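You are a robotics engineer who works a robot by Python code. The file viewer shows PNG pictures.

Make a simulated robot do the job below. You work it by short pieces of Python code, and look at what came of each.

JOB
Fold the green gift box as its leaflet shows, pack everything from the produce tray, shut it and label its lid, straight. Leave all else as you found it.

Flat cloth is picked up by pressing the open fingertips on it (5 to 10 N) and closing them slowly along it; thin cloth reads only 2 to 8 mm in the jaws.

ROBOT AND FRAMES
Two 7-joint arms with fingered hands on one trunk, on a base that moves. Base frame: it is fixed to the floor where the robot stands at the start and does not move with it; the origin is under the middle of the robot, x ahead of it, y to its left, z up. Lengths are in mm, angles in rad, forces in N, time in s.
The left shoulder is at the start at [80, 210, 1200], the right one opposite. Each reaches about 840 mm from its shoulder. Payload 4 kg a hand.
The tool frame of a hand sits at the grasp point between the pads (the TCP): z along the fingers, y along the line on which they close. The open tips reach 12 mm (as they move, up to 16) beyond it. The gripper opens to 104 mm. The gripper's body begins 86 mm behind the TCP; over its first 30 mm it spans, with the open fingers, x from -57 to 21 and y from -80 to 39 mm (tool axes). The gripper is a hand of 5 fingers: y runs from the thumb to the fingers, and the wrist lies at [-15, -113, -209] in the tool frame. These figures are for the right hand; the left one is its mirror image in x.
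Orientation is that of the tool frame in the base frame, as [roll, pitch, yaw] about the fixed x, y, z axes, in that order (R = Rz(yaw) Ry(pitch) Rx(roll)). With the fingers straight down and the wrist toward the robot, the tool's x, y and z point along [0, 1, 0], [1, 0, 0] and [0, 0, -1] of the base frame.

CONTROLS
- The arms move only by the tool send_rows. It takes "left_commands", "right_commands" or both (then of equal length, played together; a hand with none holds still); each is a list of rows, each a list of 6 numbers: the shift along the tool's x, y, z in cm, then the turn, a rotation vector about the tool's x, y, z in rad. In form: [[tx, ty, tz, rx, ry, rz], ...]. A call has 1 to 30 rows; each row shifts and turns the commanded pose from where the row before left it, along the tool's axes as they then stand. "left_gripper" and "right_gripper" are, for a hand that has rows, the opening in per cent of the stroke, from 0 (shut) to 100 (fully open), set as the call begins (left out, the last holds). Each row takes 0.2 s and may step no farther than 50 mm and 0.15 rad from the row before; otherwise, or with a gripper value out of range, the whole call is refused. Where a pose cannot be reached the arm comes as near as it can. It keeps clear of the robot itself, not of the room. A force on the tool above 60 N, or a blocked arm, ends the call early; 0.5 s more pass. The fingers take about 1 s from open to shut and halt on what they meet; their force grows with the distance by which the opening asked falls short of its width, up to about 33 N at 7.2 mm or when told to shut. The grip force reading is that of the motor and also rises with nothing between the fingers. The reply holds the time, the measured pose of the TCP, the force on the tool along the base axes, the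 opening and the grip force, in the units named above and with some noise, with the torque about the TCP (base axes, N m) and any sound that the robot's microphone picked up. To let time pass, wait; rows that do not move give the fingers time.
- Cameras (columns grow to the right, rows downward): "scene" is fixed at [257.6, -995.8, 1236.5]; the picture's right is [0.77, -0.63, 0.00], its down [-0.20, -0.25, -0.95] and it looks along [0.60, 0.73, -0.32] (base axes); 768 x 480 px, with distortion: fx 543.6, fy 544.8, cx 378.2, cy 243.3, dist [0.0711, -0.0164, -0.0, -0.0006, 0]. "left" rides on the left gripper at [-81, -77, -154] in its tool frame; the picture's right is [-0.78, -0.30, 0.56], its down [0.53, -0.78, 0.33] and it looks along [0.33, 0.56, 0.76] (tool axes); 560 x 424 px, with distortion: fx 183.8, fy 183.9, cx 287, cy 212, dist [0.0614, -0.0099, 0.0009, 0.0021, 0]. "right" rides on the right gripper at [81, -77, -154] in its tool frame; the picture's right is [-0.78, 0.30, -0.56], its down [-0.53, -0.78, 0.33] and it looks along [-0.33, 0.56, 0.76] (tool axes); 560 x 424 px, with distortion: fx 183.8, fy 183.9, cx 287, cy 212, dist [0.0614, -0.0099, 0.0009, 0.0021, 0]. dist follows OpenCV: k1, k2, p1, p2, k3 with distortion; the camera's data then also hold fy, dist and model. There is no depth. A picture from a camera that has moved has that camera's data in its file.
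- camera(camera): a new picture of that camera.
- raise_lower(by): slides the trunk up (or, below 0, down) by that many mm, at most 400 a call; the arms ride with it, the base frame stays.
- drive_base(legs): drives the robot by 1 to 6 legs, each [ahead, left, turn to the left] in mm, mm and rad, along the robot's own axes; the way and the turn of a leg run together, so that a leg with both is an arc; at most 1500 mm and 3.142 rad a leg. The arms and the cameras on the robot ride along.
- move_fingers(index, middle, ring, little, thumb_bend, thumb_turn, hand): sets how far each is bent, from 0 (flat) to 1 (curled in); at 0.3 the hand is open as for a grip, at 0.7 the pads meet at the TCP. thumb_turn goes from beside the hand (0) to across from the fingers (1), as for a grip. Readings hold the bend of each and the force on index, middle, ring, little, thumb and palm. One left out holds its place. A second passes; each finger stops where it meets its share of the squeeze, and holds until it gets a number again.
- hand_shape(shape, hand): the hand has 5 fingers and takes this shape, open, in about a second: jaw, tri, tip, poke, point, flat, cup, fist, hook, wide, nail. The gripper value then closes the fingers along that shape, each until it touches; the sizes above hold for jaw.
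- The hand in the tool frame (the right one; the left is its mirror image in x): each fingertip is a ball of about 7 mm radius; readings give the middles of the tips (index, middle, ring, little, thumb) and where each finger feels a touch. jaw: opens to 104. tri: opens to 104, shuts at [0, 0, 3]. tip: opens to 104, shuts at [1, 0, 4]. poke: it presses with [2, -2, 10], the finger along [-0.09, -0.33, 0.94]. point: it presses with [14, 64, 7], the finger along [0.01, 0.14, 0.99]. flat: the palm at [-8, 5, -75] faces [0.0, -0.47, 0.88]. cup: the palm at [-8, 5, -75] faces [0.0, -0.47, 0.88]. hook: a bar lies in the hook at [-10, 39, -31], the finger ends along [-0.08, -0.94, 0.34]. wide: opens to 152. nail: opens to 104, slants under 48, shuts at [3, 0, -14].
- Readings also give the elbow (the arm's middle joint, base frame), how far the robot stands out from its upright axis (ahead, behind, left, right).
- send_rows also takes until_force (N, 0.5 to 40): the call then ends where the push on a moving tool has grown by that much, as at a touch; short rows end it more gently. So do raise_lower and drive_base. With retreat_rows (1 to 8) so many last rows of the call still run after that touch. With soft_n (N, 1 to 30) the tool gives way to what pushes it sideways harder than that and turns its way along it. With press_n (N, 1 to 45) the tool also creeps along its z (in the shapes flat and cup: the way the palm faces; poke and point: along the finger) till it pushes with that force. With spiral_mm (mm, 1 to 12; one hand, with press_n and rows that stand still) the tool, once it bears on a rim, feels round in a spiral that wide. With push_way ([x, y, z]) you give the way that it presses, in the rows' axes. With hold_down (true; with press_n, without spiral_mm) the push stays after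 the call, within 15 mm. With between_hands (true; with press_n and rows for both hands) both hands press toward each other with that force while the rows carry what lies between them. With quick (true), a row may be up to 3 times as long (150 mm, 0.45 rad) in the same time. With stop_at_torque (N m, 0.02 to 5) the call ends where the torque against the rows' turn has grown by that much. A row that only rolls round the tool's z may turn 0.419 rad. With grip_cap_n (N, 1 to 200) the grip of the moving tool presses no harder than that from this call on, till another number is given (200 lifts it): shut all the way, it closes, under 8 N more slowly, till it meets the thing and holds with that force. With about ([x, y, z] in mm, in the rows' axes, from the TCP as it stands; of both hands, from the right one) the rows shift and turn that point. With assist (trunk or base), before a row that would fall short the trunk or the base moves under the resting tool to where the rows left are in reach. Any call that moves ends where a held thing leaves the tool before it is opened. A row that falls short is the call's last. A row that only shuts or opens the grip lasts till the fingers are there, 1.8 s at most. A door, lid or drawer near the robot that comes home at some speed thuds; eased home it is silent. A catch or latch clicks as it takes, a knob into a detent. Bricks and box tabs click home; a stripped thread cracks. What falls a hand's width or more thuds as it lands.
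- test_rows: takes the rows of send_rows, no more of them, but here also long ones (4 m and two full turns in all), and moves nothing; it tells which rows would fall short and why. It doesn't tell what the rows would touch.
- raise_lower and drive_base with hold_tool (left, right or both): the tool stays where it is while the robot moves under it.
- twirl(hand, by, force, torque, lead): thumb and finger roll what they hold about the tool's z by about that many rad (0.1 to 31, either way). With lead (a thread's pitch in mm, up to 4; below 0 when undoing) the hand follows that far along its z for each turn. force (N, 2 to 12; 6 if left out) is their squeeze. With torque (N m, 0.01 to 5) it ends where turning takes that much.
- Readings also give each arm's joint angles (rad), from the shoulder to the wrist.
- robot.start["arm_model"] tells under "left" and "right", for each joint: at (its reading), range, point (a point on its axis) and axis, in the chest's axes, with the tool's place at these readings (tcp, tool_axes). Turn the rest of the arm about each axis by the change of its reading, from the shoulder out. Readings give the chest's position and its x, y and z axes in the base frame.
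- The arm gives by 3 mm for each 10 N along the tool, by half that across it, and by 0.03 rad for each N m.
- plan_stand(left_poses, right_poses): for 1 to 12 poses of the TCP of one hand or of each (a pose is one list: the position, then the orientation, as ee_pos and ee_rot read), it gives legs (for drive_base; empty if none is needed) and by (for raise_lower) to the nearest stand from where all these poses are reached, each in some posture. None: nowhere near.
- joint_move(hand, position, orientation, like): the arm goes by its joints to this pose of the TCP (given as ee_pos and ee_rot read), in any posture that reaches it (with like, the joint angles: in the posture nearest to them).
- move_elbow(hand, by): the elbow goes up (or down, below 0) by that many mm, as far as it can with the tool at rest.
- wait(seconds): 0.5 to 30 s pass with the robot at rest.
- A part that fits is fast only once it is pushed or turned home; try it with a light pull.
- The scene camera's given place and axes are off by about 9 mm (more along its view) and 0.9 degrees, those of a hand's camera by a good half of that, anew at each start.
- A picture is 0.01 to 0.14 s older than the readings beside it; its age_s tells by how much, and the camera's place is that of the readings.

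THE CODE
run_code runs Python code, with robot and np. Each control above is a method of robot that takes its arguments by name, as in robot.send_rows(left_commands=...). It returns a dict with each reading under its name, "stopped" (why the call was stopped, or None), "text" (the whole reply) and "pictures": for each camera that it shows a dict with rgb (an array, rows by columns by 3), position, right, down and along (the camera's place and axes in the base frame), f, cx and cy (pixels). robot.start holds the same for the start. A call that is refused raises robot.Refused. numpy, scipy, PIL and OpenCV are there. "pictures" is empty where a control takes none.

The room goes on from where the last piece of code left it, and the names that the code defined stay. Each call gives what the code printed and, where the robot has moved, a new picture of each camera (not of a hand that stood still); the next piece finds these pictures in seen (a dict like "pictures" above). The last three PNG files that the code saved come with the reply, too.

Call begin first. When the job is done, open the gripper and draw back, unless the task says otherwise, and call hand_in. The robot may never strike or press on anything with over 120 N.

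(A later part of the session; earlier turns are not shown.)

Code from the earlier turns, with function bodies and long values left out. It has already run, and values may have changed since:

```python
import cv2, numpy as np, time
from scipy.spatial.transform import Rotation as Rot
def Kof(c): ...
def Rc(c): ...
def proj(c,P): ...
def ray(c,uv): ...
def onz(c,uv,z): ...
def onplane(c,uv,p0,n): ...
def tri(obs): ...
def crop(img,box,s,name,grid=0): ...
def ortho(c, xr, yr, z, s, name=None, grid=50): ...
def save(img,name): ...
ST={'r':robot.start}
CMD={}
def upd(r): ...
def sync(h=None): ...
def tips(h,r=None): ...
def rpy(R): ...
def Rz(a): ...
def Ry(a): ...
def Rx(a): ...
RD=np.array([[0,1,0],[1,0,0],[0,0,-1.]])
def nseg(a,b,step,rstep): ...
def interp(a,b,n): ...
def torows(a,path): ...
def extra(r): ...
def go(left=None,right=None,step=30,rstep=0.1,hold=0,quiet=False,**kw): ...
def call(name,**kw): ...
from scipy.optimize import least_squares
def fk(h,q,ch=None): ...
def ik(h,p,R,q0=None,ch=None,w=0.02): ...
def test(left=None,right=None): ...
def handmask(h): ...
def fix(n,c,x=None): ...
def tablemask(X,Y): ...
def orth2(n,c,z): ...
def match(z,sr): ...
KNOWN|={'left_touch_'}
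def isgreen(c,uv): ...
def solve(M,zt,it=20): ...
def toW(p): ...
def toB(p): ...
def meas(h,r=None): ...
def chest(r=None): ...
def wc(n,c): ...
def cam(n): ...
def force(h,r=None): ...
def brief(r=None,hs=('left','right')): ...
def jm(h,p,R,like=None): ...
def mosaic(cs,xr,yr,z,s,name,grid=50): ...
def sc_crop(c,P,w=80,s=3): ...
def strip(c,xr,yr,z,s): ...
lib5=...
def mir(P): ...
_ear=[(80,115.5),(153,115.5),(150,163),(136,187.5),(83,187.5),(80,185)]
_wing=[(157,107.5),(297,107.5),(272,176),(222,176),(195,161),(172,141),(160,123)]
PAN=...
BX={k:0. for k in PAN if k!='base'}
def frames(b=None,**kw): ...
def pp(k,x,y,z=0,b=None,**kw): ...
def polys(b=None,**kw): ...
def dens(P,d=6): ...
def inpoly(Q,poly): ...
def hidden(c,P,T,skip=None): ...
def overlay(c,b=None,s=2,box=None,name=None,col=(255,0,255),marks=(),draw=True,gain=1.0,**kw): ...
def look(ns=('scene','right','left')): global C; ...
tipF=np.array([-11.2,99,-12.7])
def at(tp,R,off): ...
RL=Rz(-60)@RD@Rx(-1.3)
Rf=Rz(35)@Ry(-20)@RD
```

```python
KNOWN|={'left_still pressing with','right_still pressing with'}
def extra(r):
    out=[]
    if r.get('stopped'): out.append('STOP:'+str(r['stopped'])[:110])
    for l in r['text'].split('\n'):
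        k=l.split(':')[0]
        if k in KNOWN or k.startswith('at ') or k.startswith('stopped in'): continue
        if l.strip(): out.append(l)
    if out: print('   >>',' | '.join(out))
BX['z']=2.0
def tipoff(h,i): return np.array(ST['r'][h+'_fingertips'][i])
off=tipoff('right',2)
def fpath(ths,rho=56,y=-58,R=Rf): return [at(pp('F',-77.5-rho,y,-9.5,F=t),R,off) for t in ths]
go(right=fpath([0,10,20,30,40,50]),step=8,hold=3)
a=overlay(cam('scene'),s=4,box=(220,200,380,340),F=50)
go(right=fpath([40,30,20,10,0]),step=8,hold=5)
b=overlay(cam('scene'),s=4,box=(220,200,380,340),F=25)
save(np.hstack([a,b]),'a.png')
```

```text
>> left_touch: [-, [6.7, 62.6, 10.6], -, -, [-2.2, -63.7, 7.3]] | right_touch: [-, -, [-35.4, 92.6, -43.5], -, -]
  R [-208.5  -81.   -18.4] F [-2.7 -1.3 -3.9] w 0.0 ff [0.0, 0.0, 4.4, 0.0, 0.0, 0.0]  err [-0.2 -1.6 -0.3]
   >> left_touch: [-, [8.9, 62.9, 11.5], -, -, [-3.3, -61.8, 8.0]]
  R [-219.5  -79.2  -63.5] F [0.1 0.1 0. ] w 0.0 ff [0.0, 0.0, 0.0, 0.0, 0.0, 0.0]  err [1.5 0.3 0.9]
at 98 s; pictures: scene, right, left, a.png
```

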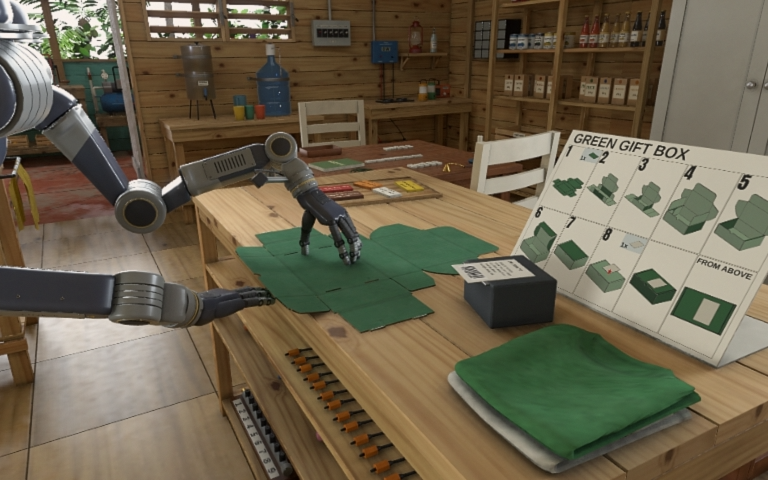

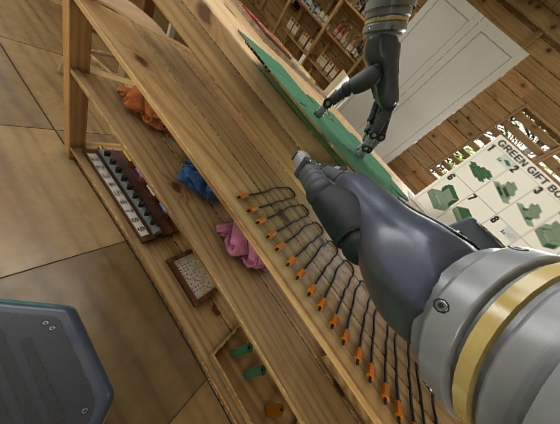

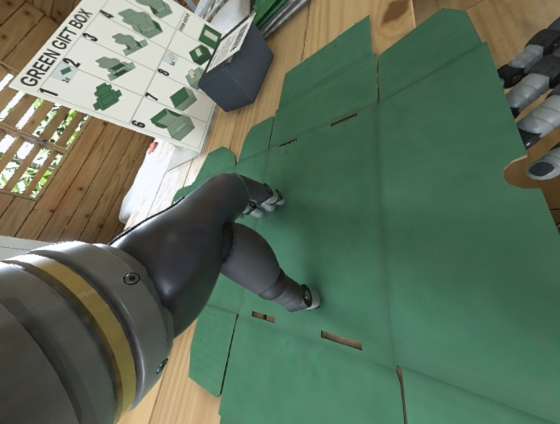

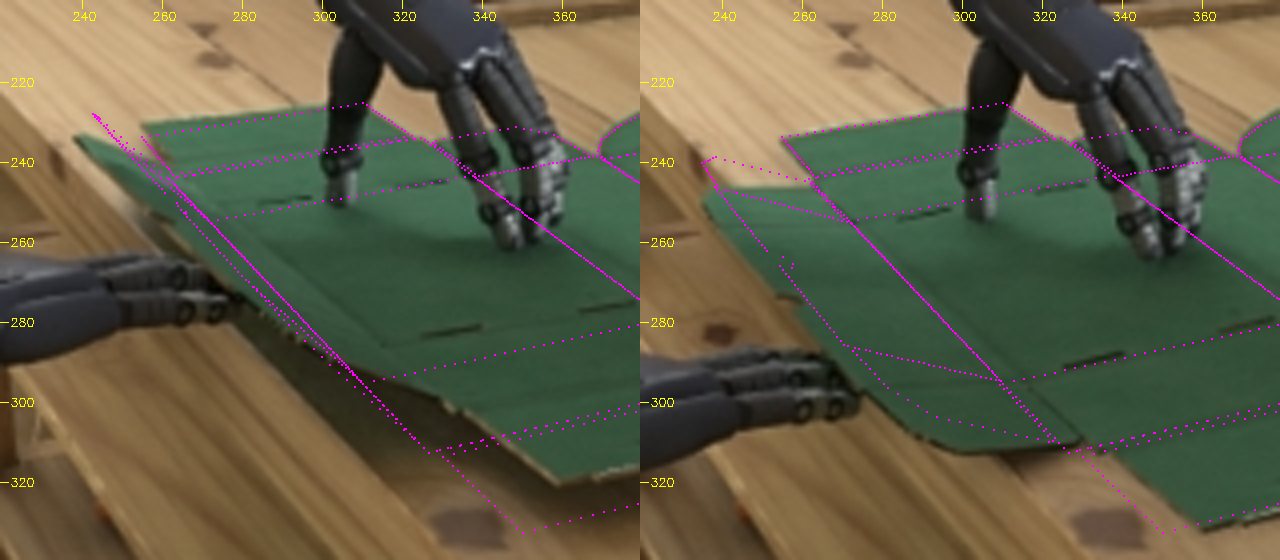

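```python
lib6=r'''
from scipy.ndimage import map_coordinates
def feat(c):
    if '_f' not in c:
        im=c['rgb'].astype(np.float32);r,g,b=im[...,0],im[...,1],im[...,2]
        G=(g-r)/(g+r+15);L=np.log(g+15)
        c['_f']=(cv2.GaussianBlur(G,(0,0),0.7),cv2.GaussianBlur(L,(0,0),0.7))
    return c['_f']
EDG={}
def mkedges():
    for k in PAN:
        P=np.c_[np.array(PAN[k][3],float),np.zeros(len(PAN[k][3]))];pts=[];tn=[]
        for a,b in zip(P,np.roll(P,-1,0)):
            L=np.linalg.norm(b-a)
            if L<10: continue
            n=max(1,int(L/7))
            for i in range(n): pts.append(a+(b-a)*(i+.5)/n);tn.append((b-a)/L)
        EDG[k]=(np.array(pts),np.array(tn))
mkedges()
def fit(keys,cs=None,rads=(10,6,3,2),b=None,prior=None,lum=0.35,verbose=True,commit=True):
    cs=list((cs or C).values()) if not isinstance(cs,list) else cs
    b=dict(b or BX);x0=np.array([b[k] for k in keys],float);x=x0.copy()
    sig=np.array([(prior or {}).get(k,30.) for k in keys])
    for rad in rads:
        b.update(zip(keys,x));T=frames(b);obs=[]
        for c in cs:
            G,L=feat(c);H,W=G.shape;hm=handmask(c['name']) if c['name']!='scene' else None
            for k,(P,Tn) in EDG.items():
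                Pw=P@T[k][0].T+T[k][1];v=~hidden(c,Pw,T,k)
                uv=proj(c,Pw);t=proj(c,Pw+Tn@T[k][0].T)-uv;tl=np.linalg.norm(t,axis=1)+1e-9;n=np.c_[-t[:,1],t[:,0]]/tl[:,None]
                v&=(uv[:,0]>3)&(uv[:,0]<W-4)&(uv[:,1]>3)&(uv[:,1]<H-4)
                if hm is not None: v&=hm[np.clip(uv[:,1],0,H-1).astype(int),np.clip(uv[:,0],0,W-1).astype(int)]>0
                if not v.any(): continue
                uv,n,t=uv[v],n[v],(t/tl[:,None])[v];rr=rad*(1 if c['name']=='scene' else 1.5);s=np.arange(-rr-1,rr+1.01,.5)
                def samp(I):
                    return sum(map_coordinates(I,[(uv[:,1:]+n[:,1:]*s+t[:,1:]*o),(uv[:,:1]+n[:,:1]*s+t[:,:1]*o)],order=1,mode='nearest') for o in(-1.5,0,1.5))/3
                g=samp(G);l=samp(L)
                gm=np.maximum(g[:,4:],g[:,:-4])>0.12
                sc=(np.abs(g[:,4:]-g[:,:-4])+lum*np.minimum(np.abs(l[:,4:]-l[:,:-4]),0.4))*gm
                ss=s[2:-2];j=np.argmax(sc*np.exp(-.5*(ss/rr)**2),1);m=sc[np.arange(len(j)),j]
                ok=(m>0.07)&(j>0)&(j<len(ss)-1)
                if ok.any(): obs.append((c,k,P[v][ok],(uv+n*ss[j][:,None])[ok],n[ok],np.minimum(m[ok]/0.2,1)*np.minimum(1,tl[v][ok]*2.5)**.5))
        def f(x):
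            b.update(zip(keys,x));T=frames(b)
            return np.concatenate([((proj(c,P@T[k][0].T+T[k][1])-q)*n).sum(1).clip(-50,50)*w for c,k,P,q,n,w in obs]+[(x-x0)/sig])
        s_=least_squares(f,x,loss='cauchy',f_scale=max(0.8,rad/4),max_nfev=12,diff_step=None);x=s_.x
    b.update(zip(keys,map(float,x)))
    try: sd=np.sqrt(np.diag(np.linalg.inv(s_.jac.T@s_.jac)))
    except: sd=x*0
    if verbose: print('fit',' '.join('%s=%.1f(%.1f)'%(k,v,d) for k,v,d in zip(keys,x,sd)),'inl',int((np.abs(s_.fun)<1).sum()),'/',len(s_.fun))
    if commit: BX.update(b)
    return b
def show(name='a.png',ns=None,h=620,b=None,**kw):
    ims=[]
    for n in ns or C:
        try:
            im=overlay(C[n],b=b,s=3 if n=='scene' else 2,**kw)
        except Exception as e: continue
        ims.append(im)
    Hh=max(i.shape[0] for i in ims)
    save(np.hstack([np.pad(i,((0,Hh-i.shape[0]),(0,4),(0,0))) for i in ims]),name)
POSE=['x','y','yaw']
'''
open('lib6.py','w').write(lib6);exec(lib6)
look();BX['F']=8
t0=time.time();fit(POSE+['F','z']);print(time.time()-t0)
show(ns=['scene','left'])
print(ST['r']['right_fingertips'],ST['r']['right_bend'],ST['r']['left_fingertips'])
```

```text
fit x=5.9(0.1) y=1.0(0.3) yaw=2.1(0.1) F=10.9(0.2) z=1.9(0.1) inl 798 / 940
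1.1650986671447754
[[11.2, 92.8, -20.9], [-11.3, 105.9, -19.0], [-32.9, 97.6, -23.7], [-55.0, 77.2, -35.7], [40.6, 55.4, -46.6]] [0.01, 0.0, 0.0, 0.0, 0.71, 0.0] [[-5.6, 57.5, 2.5], [10.9, 59.7, 4.7], [28.2, 59.2, 0.1], [42.7, 56.9, -19.0], [-1.2, -56.6, 1.5]]
at 100 s; pictures: a.png
```

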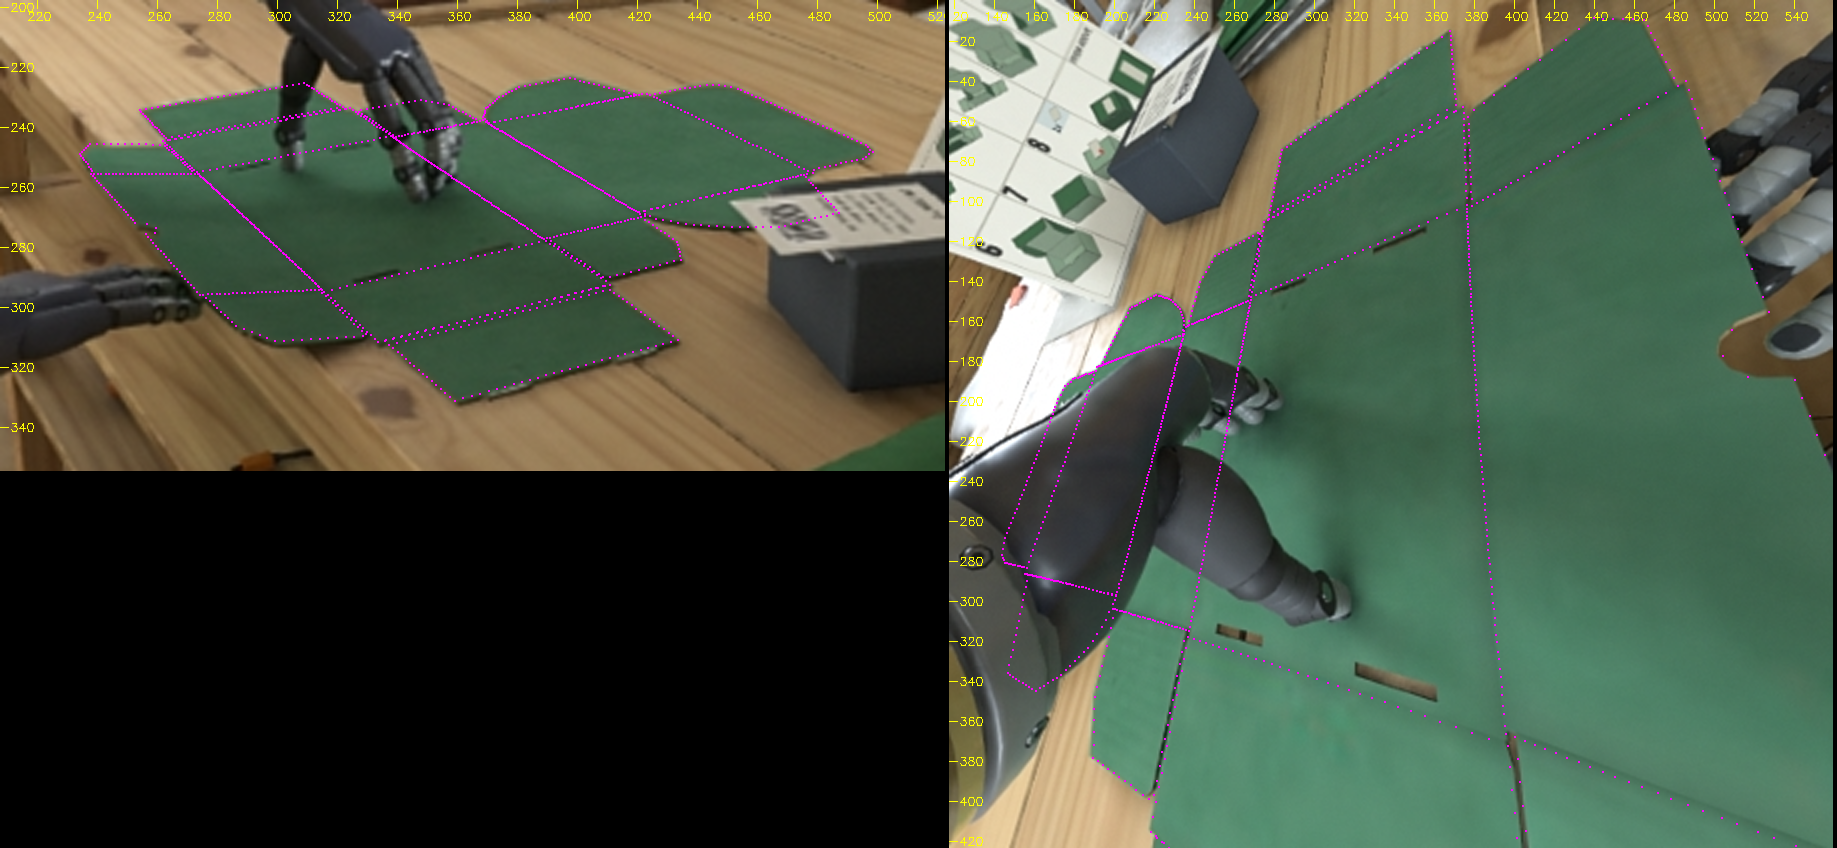

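```python
sync('left')
p,R=CMD['left'];go(left=(p+[0,0,20],R),quiet=True)
RL2=Rz(-85)@RD@Rx(-1.3)
test(left=[(np.array([-42,5,35.]),RL2),(np.array([-42,5,14.]),RL2)])
go(left=[(np.array([-42,5,35.]),RL2),(np.array([-42,5,19.]),RL2)])
go(left=(np.array([-42,5,5.]),RL2),step=2,until_force=3)
r=go(left=CMD['left'],hold=6,press_n=15,hold_down=True)
print(tips('left'))
off=tipoff('right',2)
def fpath(ths,rho=60,y=-30,R=Rf): return [at(pp('F',-77.5-rho,y,-9.5,F=t),R,off) for t in ths]
go(right=fpath([0,15,30,45,60]),step=8,hold=3)
look(('scene','left'));BX['F']=52;fit(POSE+['F','pitch']);print(ST['r']['right_fingertips'])
go(right=fpath([70,80]),step=8,hold=3)
look(('scene','left'));BX['F']+=20;fit(POSE+['F','pitch']);print(ST['r']['right_fingertips'])
show(ns=['scene'])
```

```text
TEST every row is in reach
left fingertips at the last pose, as now bent (base frame): [[757.0, -152.0, 825.0], [774.0, -156.0, 824.0], [790.0, -159.0, 828.0], [806.0, -157.0, 847.0], [778.0, -37.0, 823.0]]
   >> left_touch: [-, [10.2, 62.0, 12.1], -, -, [-0.9, -60.6, 8.2]]
  L [-41.1   4.8  14.9] F [ 1.5 -0.1  2.5] w 103.8 ff [0.0, 0.8, 0.1, 0.0, 1.2, 0.1]  err [ 0.9 -0.2 -4.1]
   >> STOP:stopped in row 2 (left hand): the force on the tool changed by as much as was asked; the commanded pose now li | left_touch: [-, [11.4, 61.9, 12.3], -, -, [-0.2, -60.0, 9.1]]
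  L [-41.2   4.9  15. ] F [0.1 0.5 1.6] w 103.8 ff [0.0, 0.9, 0.1, 0.0, 0.8, 0.0]  err [0. 0. 0.]
   >> left_touch: [-, [8.7, 60.1, 11.9], -, -, [0.0, -59.4, 7.0]]
  L [-41.2   5.2  13.7] F [-1.4  1.6 12.8] w 103.8 ff [0.0, 8.5, 0.0, 0.0, 6.7, 0.1]  err [0. 0. 0.]
[[-41.78 -52.67  13.23]
 [-24.76 -53.25  12.05]
 [ -7.97 -51.36  15.79]
 [  6.16 -47.14  34.84]
 [-46.83  64.81  10.56]]
   >> left_touch: [-, [7.9, 64.5, 11.1], -, -, [-3.1, -63.9, 6.7]] | right_touch: [-, -, [-36.1, 104.1, -21.5], -, -]
  R [-196.   -54.9   -7.5] F [-3.  -0.9 -4.3] w 0.0 ff [0.0, 0.1, 4.5, 0.0, 0.0, 0.0]  err [ 0.1 -0.7 -1. ]
fit x=8.3(0.3) y=-5.2(0.2) yaw=2.6(0.1) F=56.1(0.3) pitch=0.2(0.1) inl 385 / 436
[[10.8, 93.5, -21.8], [-11.3, 107.1, -20.5], [-32.3, 96.1, -21.7], [-54.8, 74.8, -35.4], [40.6, 55.4, -46.6]]
   >> left_touch: [-, [8.4, 60.2, 12.1], -, -, [-2.1, -64.4, 6.8]] | right_touch: [-, -, [-38.1, 105.2, -23.5], -, -]
  R [-174.9  -59.4    5.7] F [-3.1  1.2 -1.6] w 0.0 ff [0.1, 0.1, 2.9, 0.0, 0.1, 0.0]  err [-0.2  1.3  1.6]
fit x=7.3(0.1) y=-4.5(0.2) yaw=2.6(0.1) F=79.7(0.2) pitch=0.2(0.1) inl 483 / 540
[[12.9, 93.1, -20.9], [-11.5, 103.2, -16.3], [-34.0, 97.0, -24.5], [-54.8, 74.8, -35.4], [40.6, 55.4, -46.6]]
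at 114 s; pictures: scene, right, left, a.png
```

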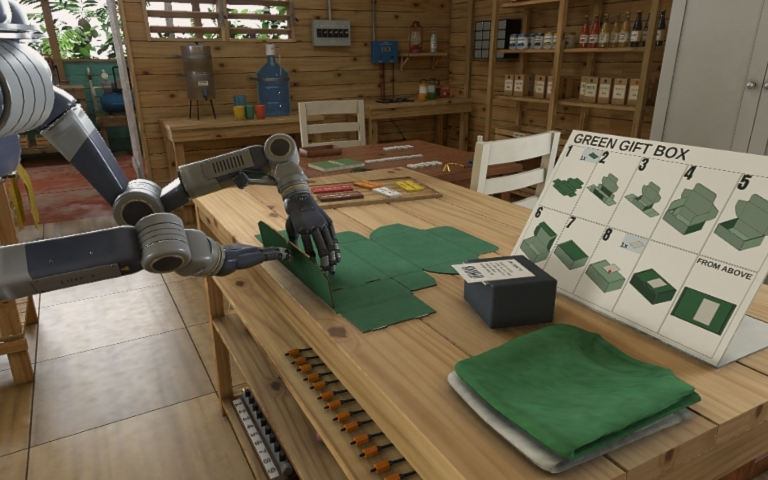

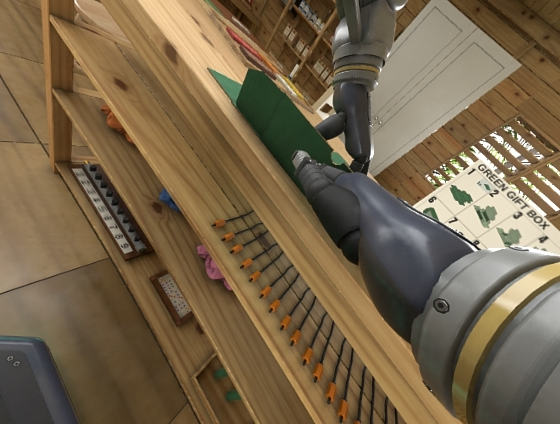

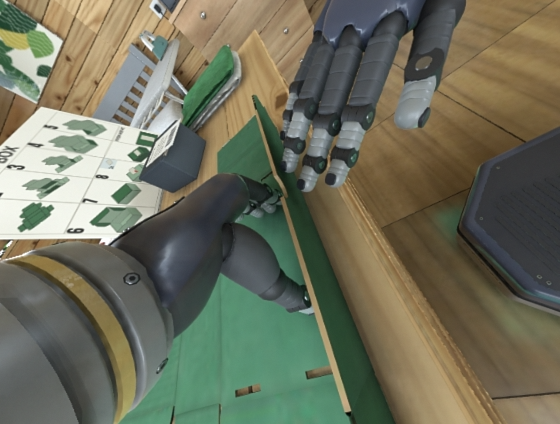

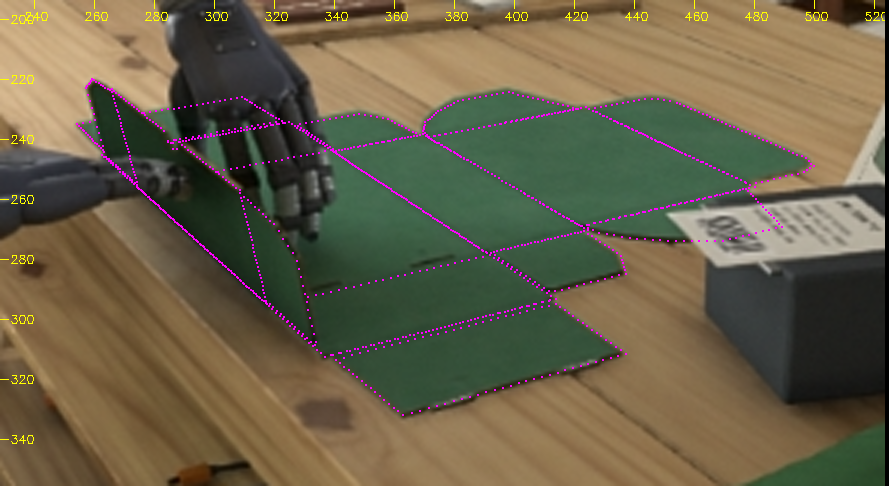

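```python
def air(left=None,right=None,quiet=False,**kw):
    """free-air move, then remove the standing error"""
    kw.setdefault('hold',2)
    r=go(left=left,right=right,quiet=True,**kw)
    if r.get('stopped'): brief(r); return r
    W={h:CMD[h] for h,w in(('left',left),('right',right)) if w is not None}
    bad={h:w for h,w in W.items() if np.linalg.norm(meas(h)[0]-w[0])>1.5 or np.linalg.norm(Rot.from_matrix(meas(h)[1].T@w[1]).as_rotvec())>0.012}
    for h in list(bad):
        if np.linalg.norm(meas(h)[0]-bad[h][0])>12 or max(r[h+'_finger forces'])>0.5: print('!! off/contact',h,meas(h)[0]-bad[h][0]);del bad[h]
    if bad:
        for h in bad: sync(h)
        r=go(quiet=True,hold=1,**bad)
    if not quiet: brief(r,tuple(W))
    return r
go(right=fpath([65,50,35]),step=10,hold=3)
look(('scene','left'));BX['F']=60;fit(POSE+['F'])
call('wait',seconds=5)
look(('scene','left'));fit(POSE+['F'])
show(ns=['scene'])
```

```text
>> left_touch: [-, [9.2, 61.9, 10.8], -, -, [-3.7, -65.3, 6.8]]
  R [-211.6  -61.8  -25.6] F [-0.2 -0.2 -0.3] w 0.0 ff [0.0, 0.0, 0.0, 0.1, 0.0, 0.1]  err [-1.  -0.3  1.1]
fit x=8.4(0.3) y=-5.3(0.2) yaw=2.6(0.1) F=55.8(0.3) inl 375 / 437
   >> left_touch: [-, [9.1, 61.0, 11.4], -, -, [-3.4, -64.8, 6.5]]
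fit x=8.4(0.3) y=-5.3(0.2) yaw=2.6(0.1) F=55.8(0.3) inl 378 / 440
at 124 s; pictures: scene, right, a.png
```

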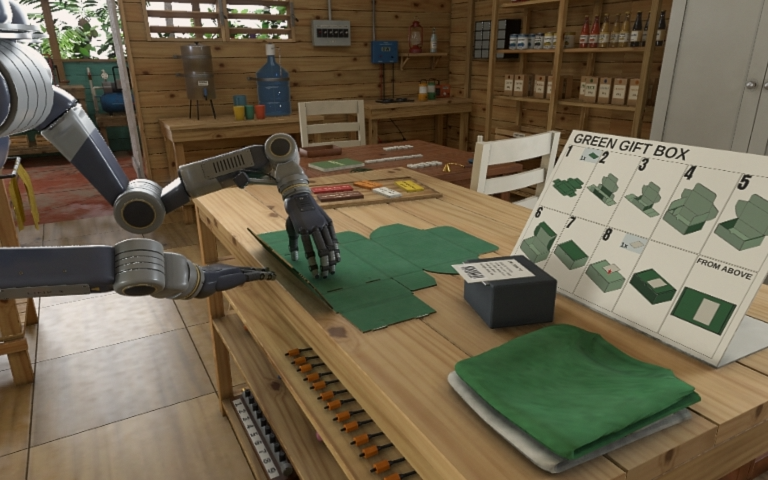

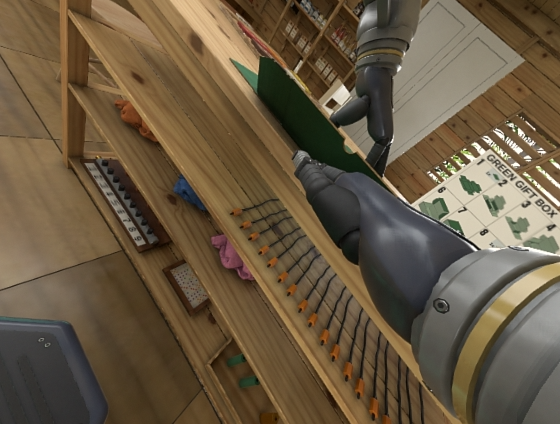

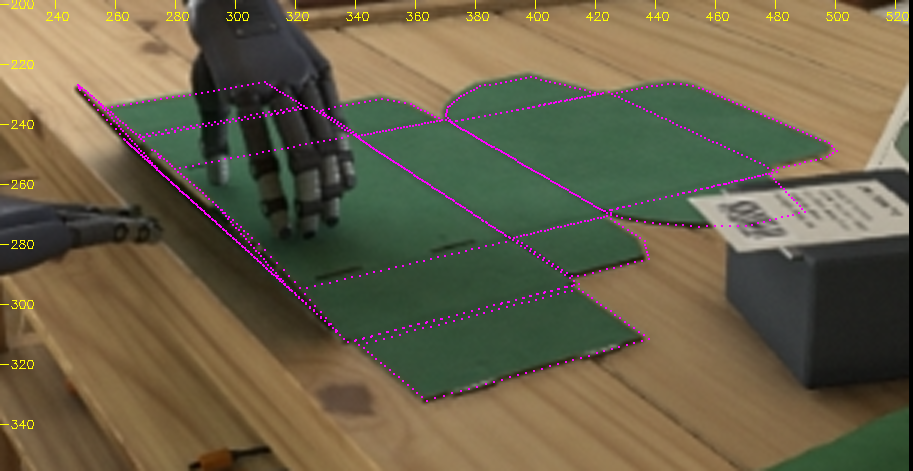

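```python
def lift(h,dz=25,**kw):
    sync(h);p,R=CMD[h];go(**{h:(p+[0,0,dz],R)},hold=2,quiet=True,**kw);sync(h)
def holddown(h,xy,R,n=12,z0=22,via=None):
    air(**{h:(via or [])+[(np.array([xy[0],xy[1],z0]),R)]},quiet=True)
    go(**{h:(np.array([xy[0],xy[1],z0-20.]),R)},step=2.5,until_force=3,quiet=True)
    go(**{h:CMD[h]},hold=5,press_n=n,hold_down=True)
lift('left')
holddown('left',(28,0),RL2,14)
look(('scene','left'));fit(POSE+['F'])
off=tipoff('right',2)
go(right=fpath([45,60,75,90,100,108,114],y=-40),step=8,hold=3)
look(('scene','left'));BX['F']=112;fit(POSE+['F','pitch']);a=overlay(C['scene'],s=3,box=(220,180,420,340))
go(right=fpath([100,85,70],y=-40),step=10,hold=3)
look(('scene','left'));BX['F']=85;fit(POSE+['F','pitch']);b=overlay(C['scene'],s=3,box=(220,180,420,340))
save(np.hstack([a,b]),'a.png')
```

```text
>> STOP:stopped in row 5 (left hand): the force on the tool changed by as much as was asked; the commanded pose now li
   >> left_touch: [-, [7.9, 62.9, 10.4], -, -, [-0.7, -61.6, 7.4]]
  L [28.   0.8 13.3] F [-2.   1.3 11.9] w 97.7 ff [0.0, 9.6, 0.0, 0.0, 5.2, 0.0]  err [0. 0. 0.]
fit x=9.3(0.3) y=-6.0(0.1) yaw=2.7(0.1) F=55.4(0.4) inl 353 / 440
   >> left_touch: [-, [7.9, 61.9, 10.9], -, -, [-2.5, -63.7, 7.6]] | right_touch: [-, -, [-36.7, 106.8, -26.7], -, -]
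  R [-136.3  -69.2   12.1] F [-3.2 -0.3 -0.9] w 0.0 ff [0.1, 0.1, 2.7, 0.1, 0.0, 0.1]  err [-0.1  0.5  2.1]
fit x=8.4(0.1) y=-5.9(0.2) yaw=3.0(0.1) F=111.0(0.2) pitch=0.1(0.1) inl 468 / 531
   >> left_touch: [-, [8.0, 62.3, 11.2], -, -, [-3.7, -64.1, 7.9]]
  R [-182.6  -73.1    5.7] F [-0.1 -0.1 -0.1] w 0.0 ff [0.0, 0.0, 0.1, 0.1, 0.0, 0.0]  err [-0.6 -0.7  1.2]
fit x=9.4(0.2) y=-6.5(0.1) yaw=3.0(0.1) F=78.8(0.2) pitch=0.1(0.1) inl 442 / 514
at 141 s; pictures: scene, right, left, a.png
```

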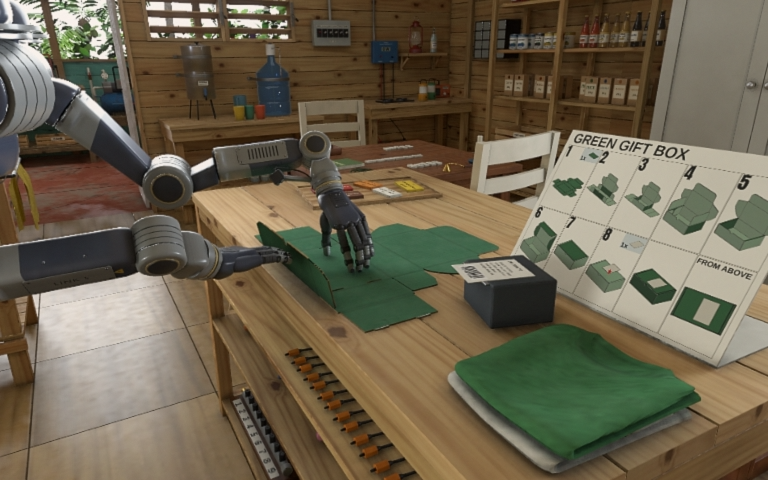

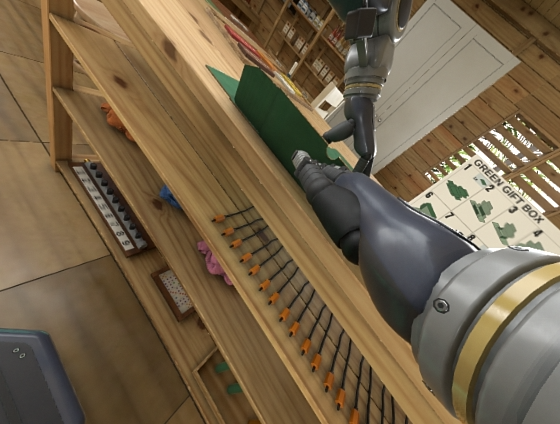

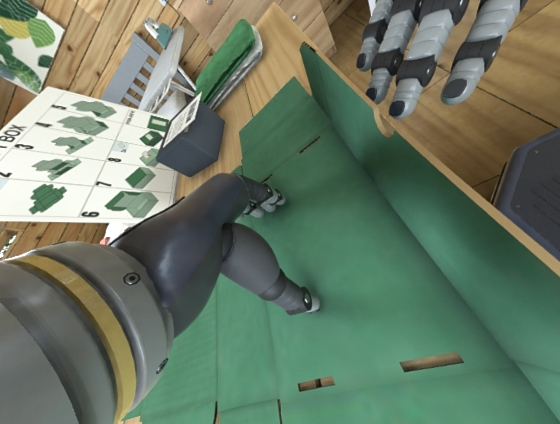

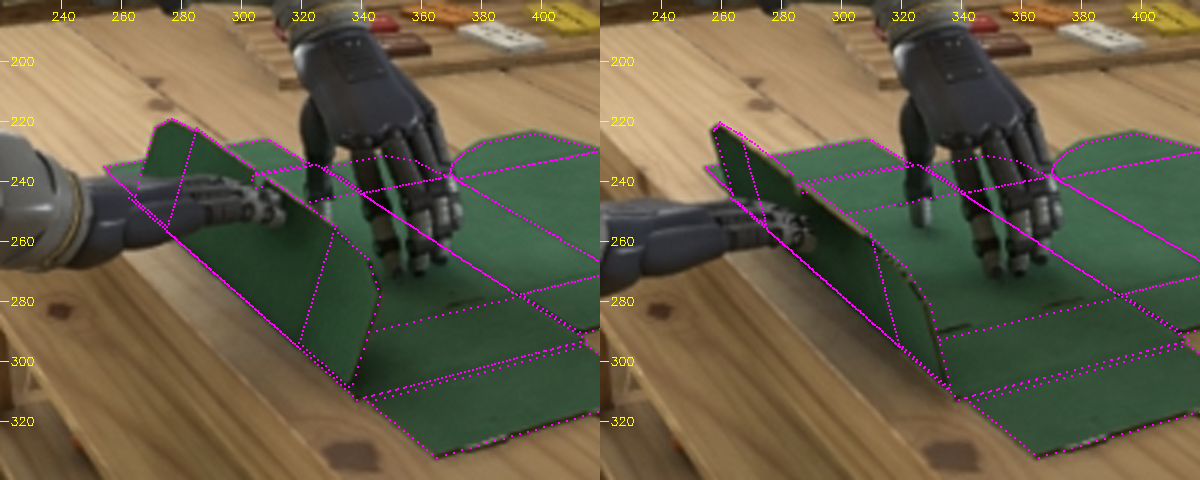

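```python
go(right=fpath([80,95,110,120,126,131],y=-40),step=8,hold=3)
look(('scene','left'));BX['F']=127;fit(POSE+['F','pitch']);a=overlay(C['scene'],s=3,box=(220,180,420,340))
go(right=fpath([115,100,80],y=-40),step=10,hold=3)
look(('scene','left'));BX['F']=90;fit(POSE+['F','pitch']);b=overlay(C['scene'],s=3,box=(220,180,420,340))
save(np.hstack([a,b]),'a.png')
```

```text
>> left_touch: [-, [8.2, 61.9, 10.7], -, -, [-2.0, -63.2, 7.9]] | right_touch: [-, -, [-35.1, 102.4, -23.4], -, -]
  R [-122.   -68.8    2.6] F [-3.7 -0.2  0.2] w 0.0 ff [0.0, 0.0, 2.8, 0.0, 0.0, 0.1]  err [-2.5  0.9 -0.1]
fit x=8.1(0.1) y=-2.3(0.6) yaw=3.0(0.1) F=124.2(0.2) pitch=0.2(0.1) inl 481 / 511
   >> left_touch: [-, [7.9, 61.4, 10.9], -, -, [-3.0, -64.3, 8.0]]
  R [-173.3  -69.3    9. ] F [-0.2 -0.2  0.1] w 0.0 ff [0.1, 0.0, 0.0, 0.1, 0.0, 0.0]  err [-0.7 -1.1  0.2]
fit x=3.6(0.1) y=-6.9(0.2) yaw=3.2(0.0) F=96.7(0.1) pitch=-0.2(0.1) inl 442 / 511
at 149 s; pictures: scene, right, a.png
```

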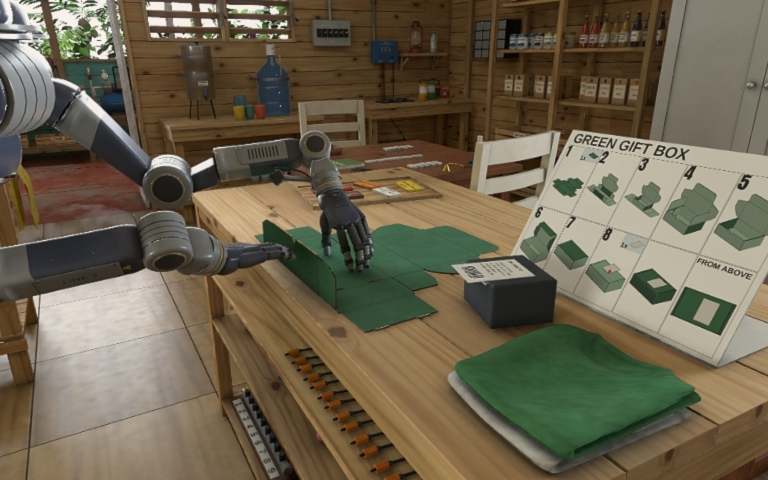

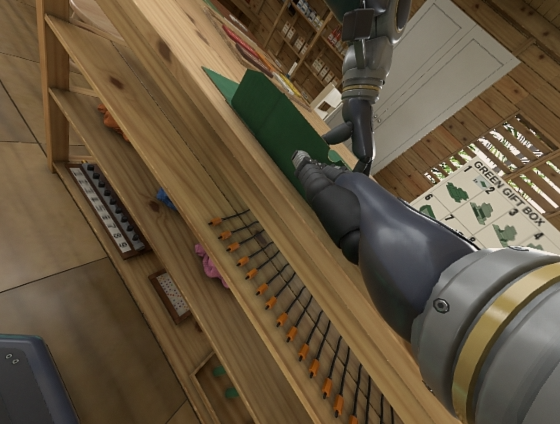

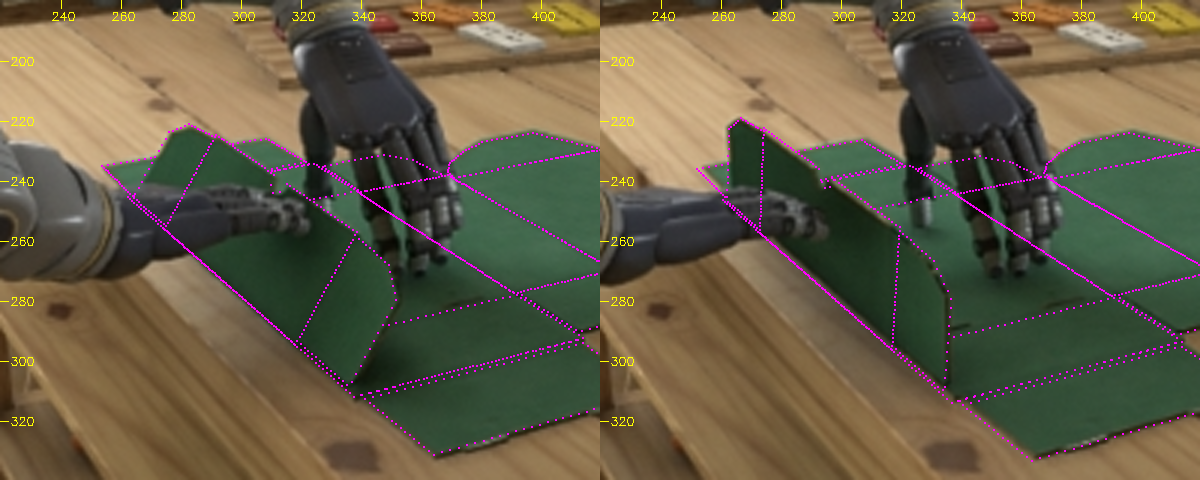

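```python
def score(b,cs=None):
    T=frames(b);tot=0
    for c in (cs or C).values():
        G,L=feat(c);H,W=G.shape;hm=handmask(c['name']) if c['name']!='scene' else None
        for k,(P,Tn) in EDG.items():
            Pw=P@T[k][0].T+T[k][1];v=~hidden(c,Pw,T,k)
            uv=proj(c,Pw);t=proj(c,Pw+Tn@T[k][0].T)-uv;tl=np.linalg.norm(t,axis=1)+1e-9;n=np.c_[-t[:,1],t[:,0]]/tl[:,None]
            v&=(uv[:,0]>3)&(uv[:,0]<W-4)&(uv[:,1]>3)&(uv[:,1]<H-4)
            if hm is not None: v&=hm[np.clip(uv[:,1],0,H-1).astype(int),np.clip(uv[:,0],0,W-1).astype(int)]>0
            if not v.any(): continue
            uv,n=uv[v],n[v];s=np.array([-1.8,0,1.8])
            g,l=[map_coordinates(I,[uv[:,1:]+n[:,1:]*s,uv[:,:1]+n[:,:1]*s],order=1,mode='nearest') for I in(G,L)]
            tot+=(np.minimum(np.ptp(g,axis=1)+.35*np.minimum(np.ptp(l,axis=1),.4),.25)*(g.max(1)>.12)*np.minimum(1,tl[v]*2.5)).sum()
    return tot
def scan(k,vals,cs=None):
    sc=[score(dict(BX,**{k:v}),cs) for v in vals];j=int(np.argmax(sc));BX[k]=float(vals[j]);return BX[k]
def refit(angles,span=25,pose=True,extra_=[]):
    for k in angles: scan(k,BX[k]+np.arange(-span,span+.1,2.))
    b1=fit((POSE if pose else [])+extra_+angles,rads=(4,3,2),commit=False,verbose=False)
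    b2=fit((POSE if pose else [])+extra_+angles,rads=(12,8,5,3,2),commit=False,verbose=False)
    BX.update(b1 if score(b1)>=score(b2) else b2)
    for k in angles: scan(k,BX[k]+np.arange(-span,span+.1,2.))
    return fit((POSE if pose else [])+extra_+angles,rads=(3,2))
look();BX.update(x=9.4,y=-6.5,yaw=3.1,pitch=0,F=89)
refit(['F']);show(ns=['scene','left'])
```

```text
fit x=9.2(0.2) y=-6.2(0.2) yaw=2.3(0.1) F=91.9(0.2) inl 499 / 658
at 152 s; pictures: a.png
```

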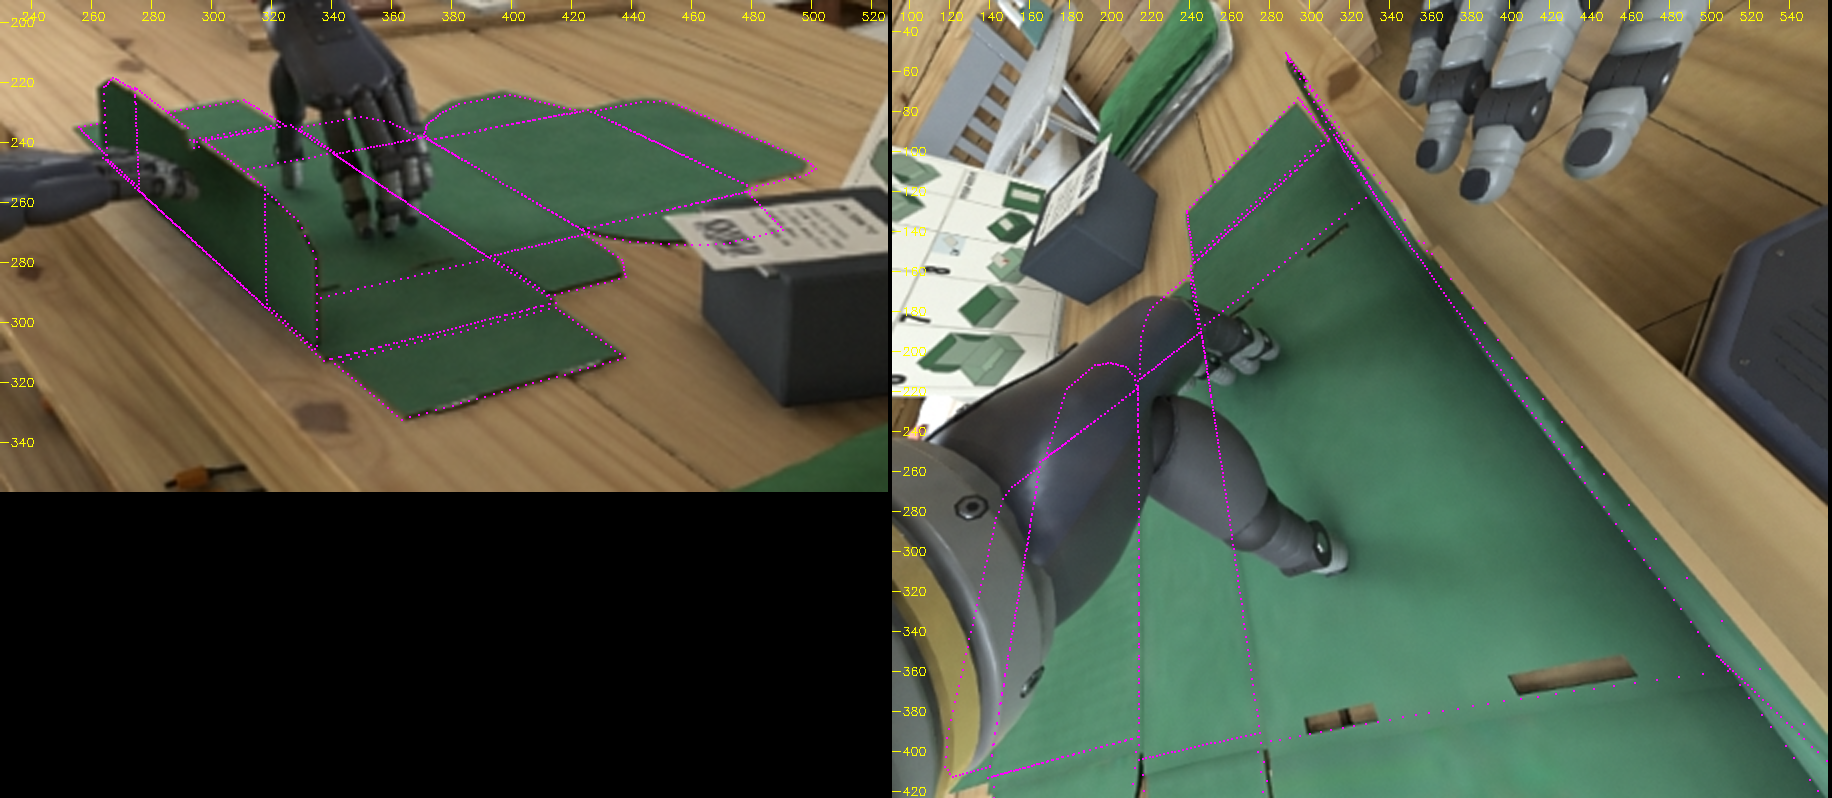

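```python
go(right=at((-190,-130,130),Rf,off),quiet=True)
lift('left',30)
air(left=[(np.array([28,0,130.]),RL2),(np.array([0,220,150.]),Rz(-40)@RD)])
call('hand_shape',shape='jaw',hand='right')
air(right=(np.array([-60,-330,150.]),Rz(-25)@RD))
def profile(c,h,x0=0,name=None,s=2,yr=(-200,110),zr=(-280,30)):
    p,R=meas(h);ys=np.arange(*yr,1/s);zs=np.arange(*zr,1/s);Z,Y=np.meshgrid(zs,ys,indexing='ij')
    uv=proj(c,np.c_[np.full(Y.size,x0),Y.ravel(),Z.ravel()]@R.T+p).astype(np.float32)
    o=cv2.remap(c['rgb'],uv[:,0].reshape(Y.shape),uv[:,1].reshape(Y.shape),cv2.INTER_CUBIC)
    for y in range(yr[0],yr[1],50):
        for z in range(-250,zr[1],50):
            cv2.drawMarker(o,(int((y-yr[0])*s),int((z-zr[0])*s)),(255,255,0),cv2.MARKER_CROSS,7,1)
            if y==yr[0]: cv2.putText(o,str(z),(6,int((z-zr[0])*s)),0,.4,(255,255,0),1)
        cv2.putText(o,str(y),(int((y-yr[0])*s),12),0,.4,(255,255,0),1)
    return o
ims=[]
for g in(100,50,0):
    r=go(right=CMD['right'],hold=5,right_gripper=g,quiet=True);print(g,r['right_fingertips'])
    ims.append(profile(cam('scene'),'right',-5))
save(np.hstack(ims),'a.png')
go(right=CMD['right'],hold=3,right_gripper=60,quiet=True)
look();refit(['F'])
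```

```text
>> left_touch: [-, [7.9, 61.7, 10.8], -, -, [-2.6, -64.6, 7.6]]
  L [  0.  219.7 149.8] F [ 1.1  0.1 -0.5] w 104.1 ff [0.0, 0.1, 0.0, 0.0, 0.0, 0.0]  err [ 0.  -0.3 -0.2]
  R [ -58.9 -330.3  150.5] F [ 0.8 -0.7  0.5] w 97.3 ff [0.1, 0.0, 0.1, 0.1, 0.1, 0.0]  err [ 1.1 -0.3  0.5]
100 [[6.0, 57.3, 3.3], [-11.2, 59.0, 4.5], [-26.9, 59.2, -0.3], [-42.3, 57.6, -19.4], [-0.3, -60.0, 1.0]]
50 [[6.2, 33.0, 3.5], [-11.4, 33.3, 3.8], [-27.4, 33.8, -0.1], [-42.6, 34.7, -12.4], [-0.5, -33.6, 2.9]]
0 [[6.1, 5.0, 5.3], [-11.2, 1.9, 3.3], [-27.3, 4.0, 1.8], [-42.4, 6.5, -11.9], [-1.9, 1.5, 1.1]]
fit x=7.6(0.1) y=-3.3(0.3) yaw=3.2(0.0) F=83.4(0.2) inl 809 / 936
at 174 s; pictures: scene, right, left, a.png
```

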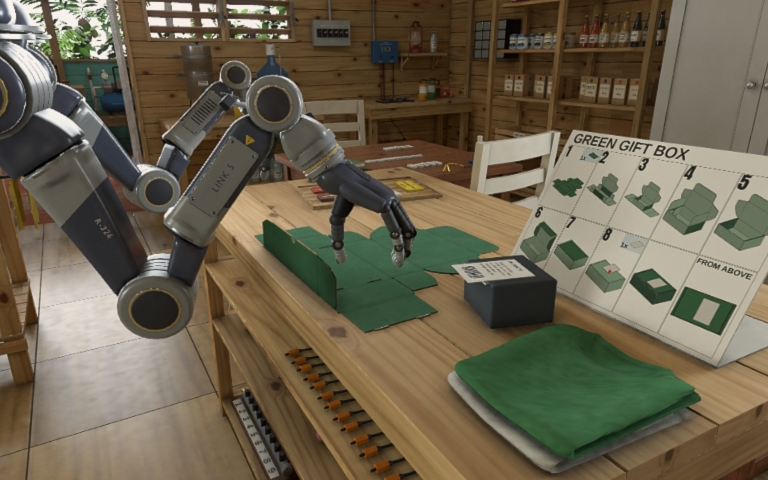

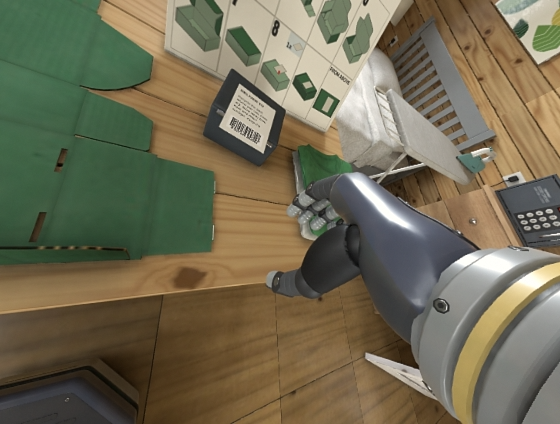

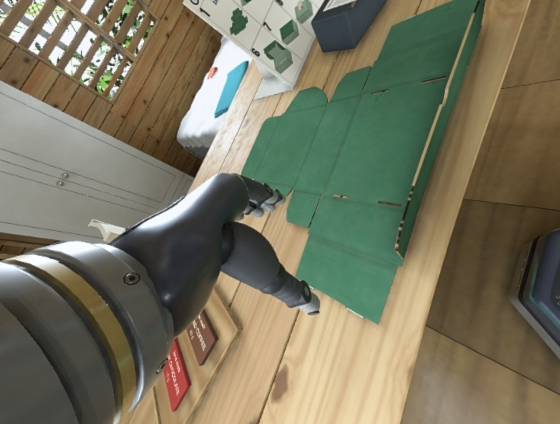

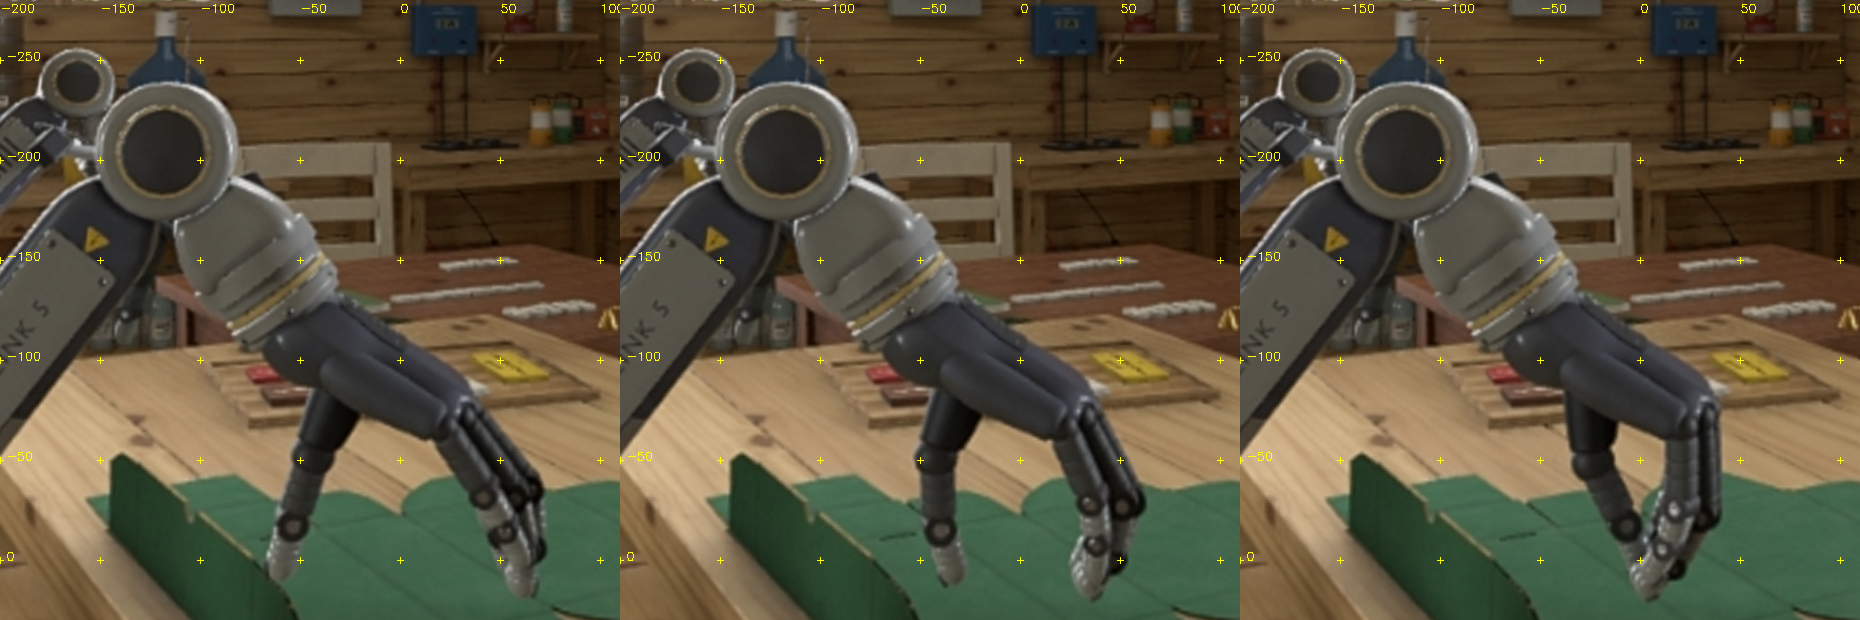

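```python
TH=1.4
src=open('lib6.py').read()
src=src.replace("Pw=P@T[k][0].T+T[k][1];v=~hidden(c,Pw,T,k)","P=P+[0,0,TH*np.sign((c['position']-T[k][1])@T[k][0][:,2])];Pw=P@T[k][0].T+T[k][1];v=~hidden(c,Pw,T,k)")
open('lib6.py','w').write(src);exec(src)
def hidden(c,P,T,skip=None):
    hid=np.zeros(len(P),bool)
    for k in PAN:
        if k==skip: continue
        R,t=T[k];o=(c['position']-t)@R;Q=(P-t)@R
        cr=(o[2]*Q[:,2]<0)&(np.abs(Q[:,2])>1.8)
        if not cr.any(): continue
        s=o[2]/(o[2]-Q[cr,2]);X=o+(Q[cr]-o)*s[:,None]
        hid[np.where(cr)[0][inpoly(X,PAN[k][3])]]=True
    return hid
BX['z']=1.5
for n in C: fit(POSE+['F'],cs=[C[n]],rads=(5,3,2),commit=False)
fit(POSE+['F','z','eFL','eFR'],rads=(5,3,2))
a=overlay(C['scene'],s=4,box=(240,200,380,340));b=overlay(C['left'],s=3,box=(330,80,480,280));c=overlay(C['right'],s=3,box=(0,170,200,290))
save(np.hstack([np.pad(i,((0,600-i.shape[0]),(0,4),(0,0))) for i in(a,b,c)]),'a.png')
```

```text
fit x=8.5(0.4) y=-4.7(0.7) yaw=2.9(0.1) F=89.9(0.6) inl 373 / 393
fit x=11.2(0.4) y=-1.0(0.3) yaw=2.4(0.1) F=83.9(0.5) inl 142 / 182
fit x=6.3(0.2) y=-0.0(0.6) yaw=3.1(0.1) F=82.9(0.2) inl 394 / 433
fit x=7.5(0.2) y=-2.9(0.3) yaw=3.2(0.1) F=82.4(0.2) z=0.2(0.3) eFL=-0.2(0.4) eFR=3.0(0.4) inl 764 / 922
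at 174 s; pictures: a.png
```

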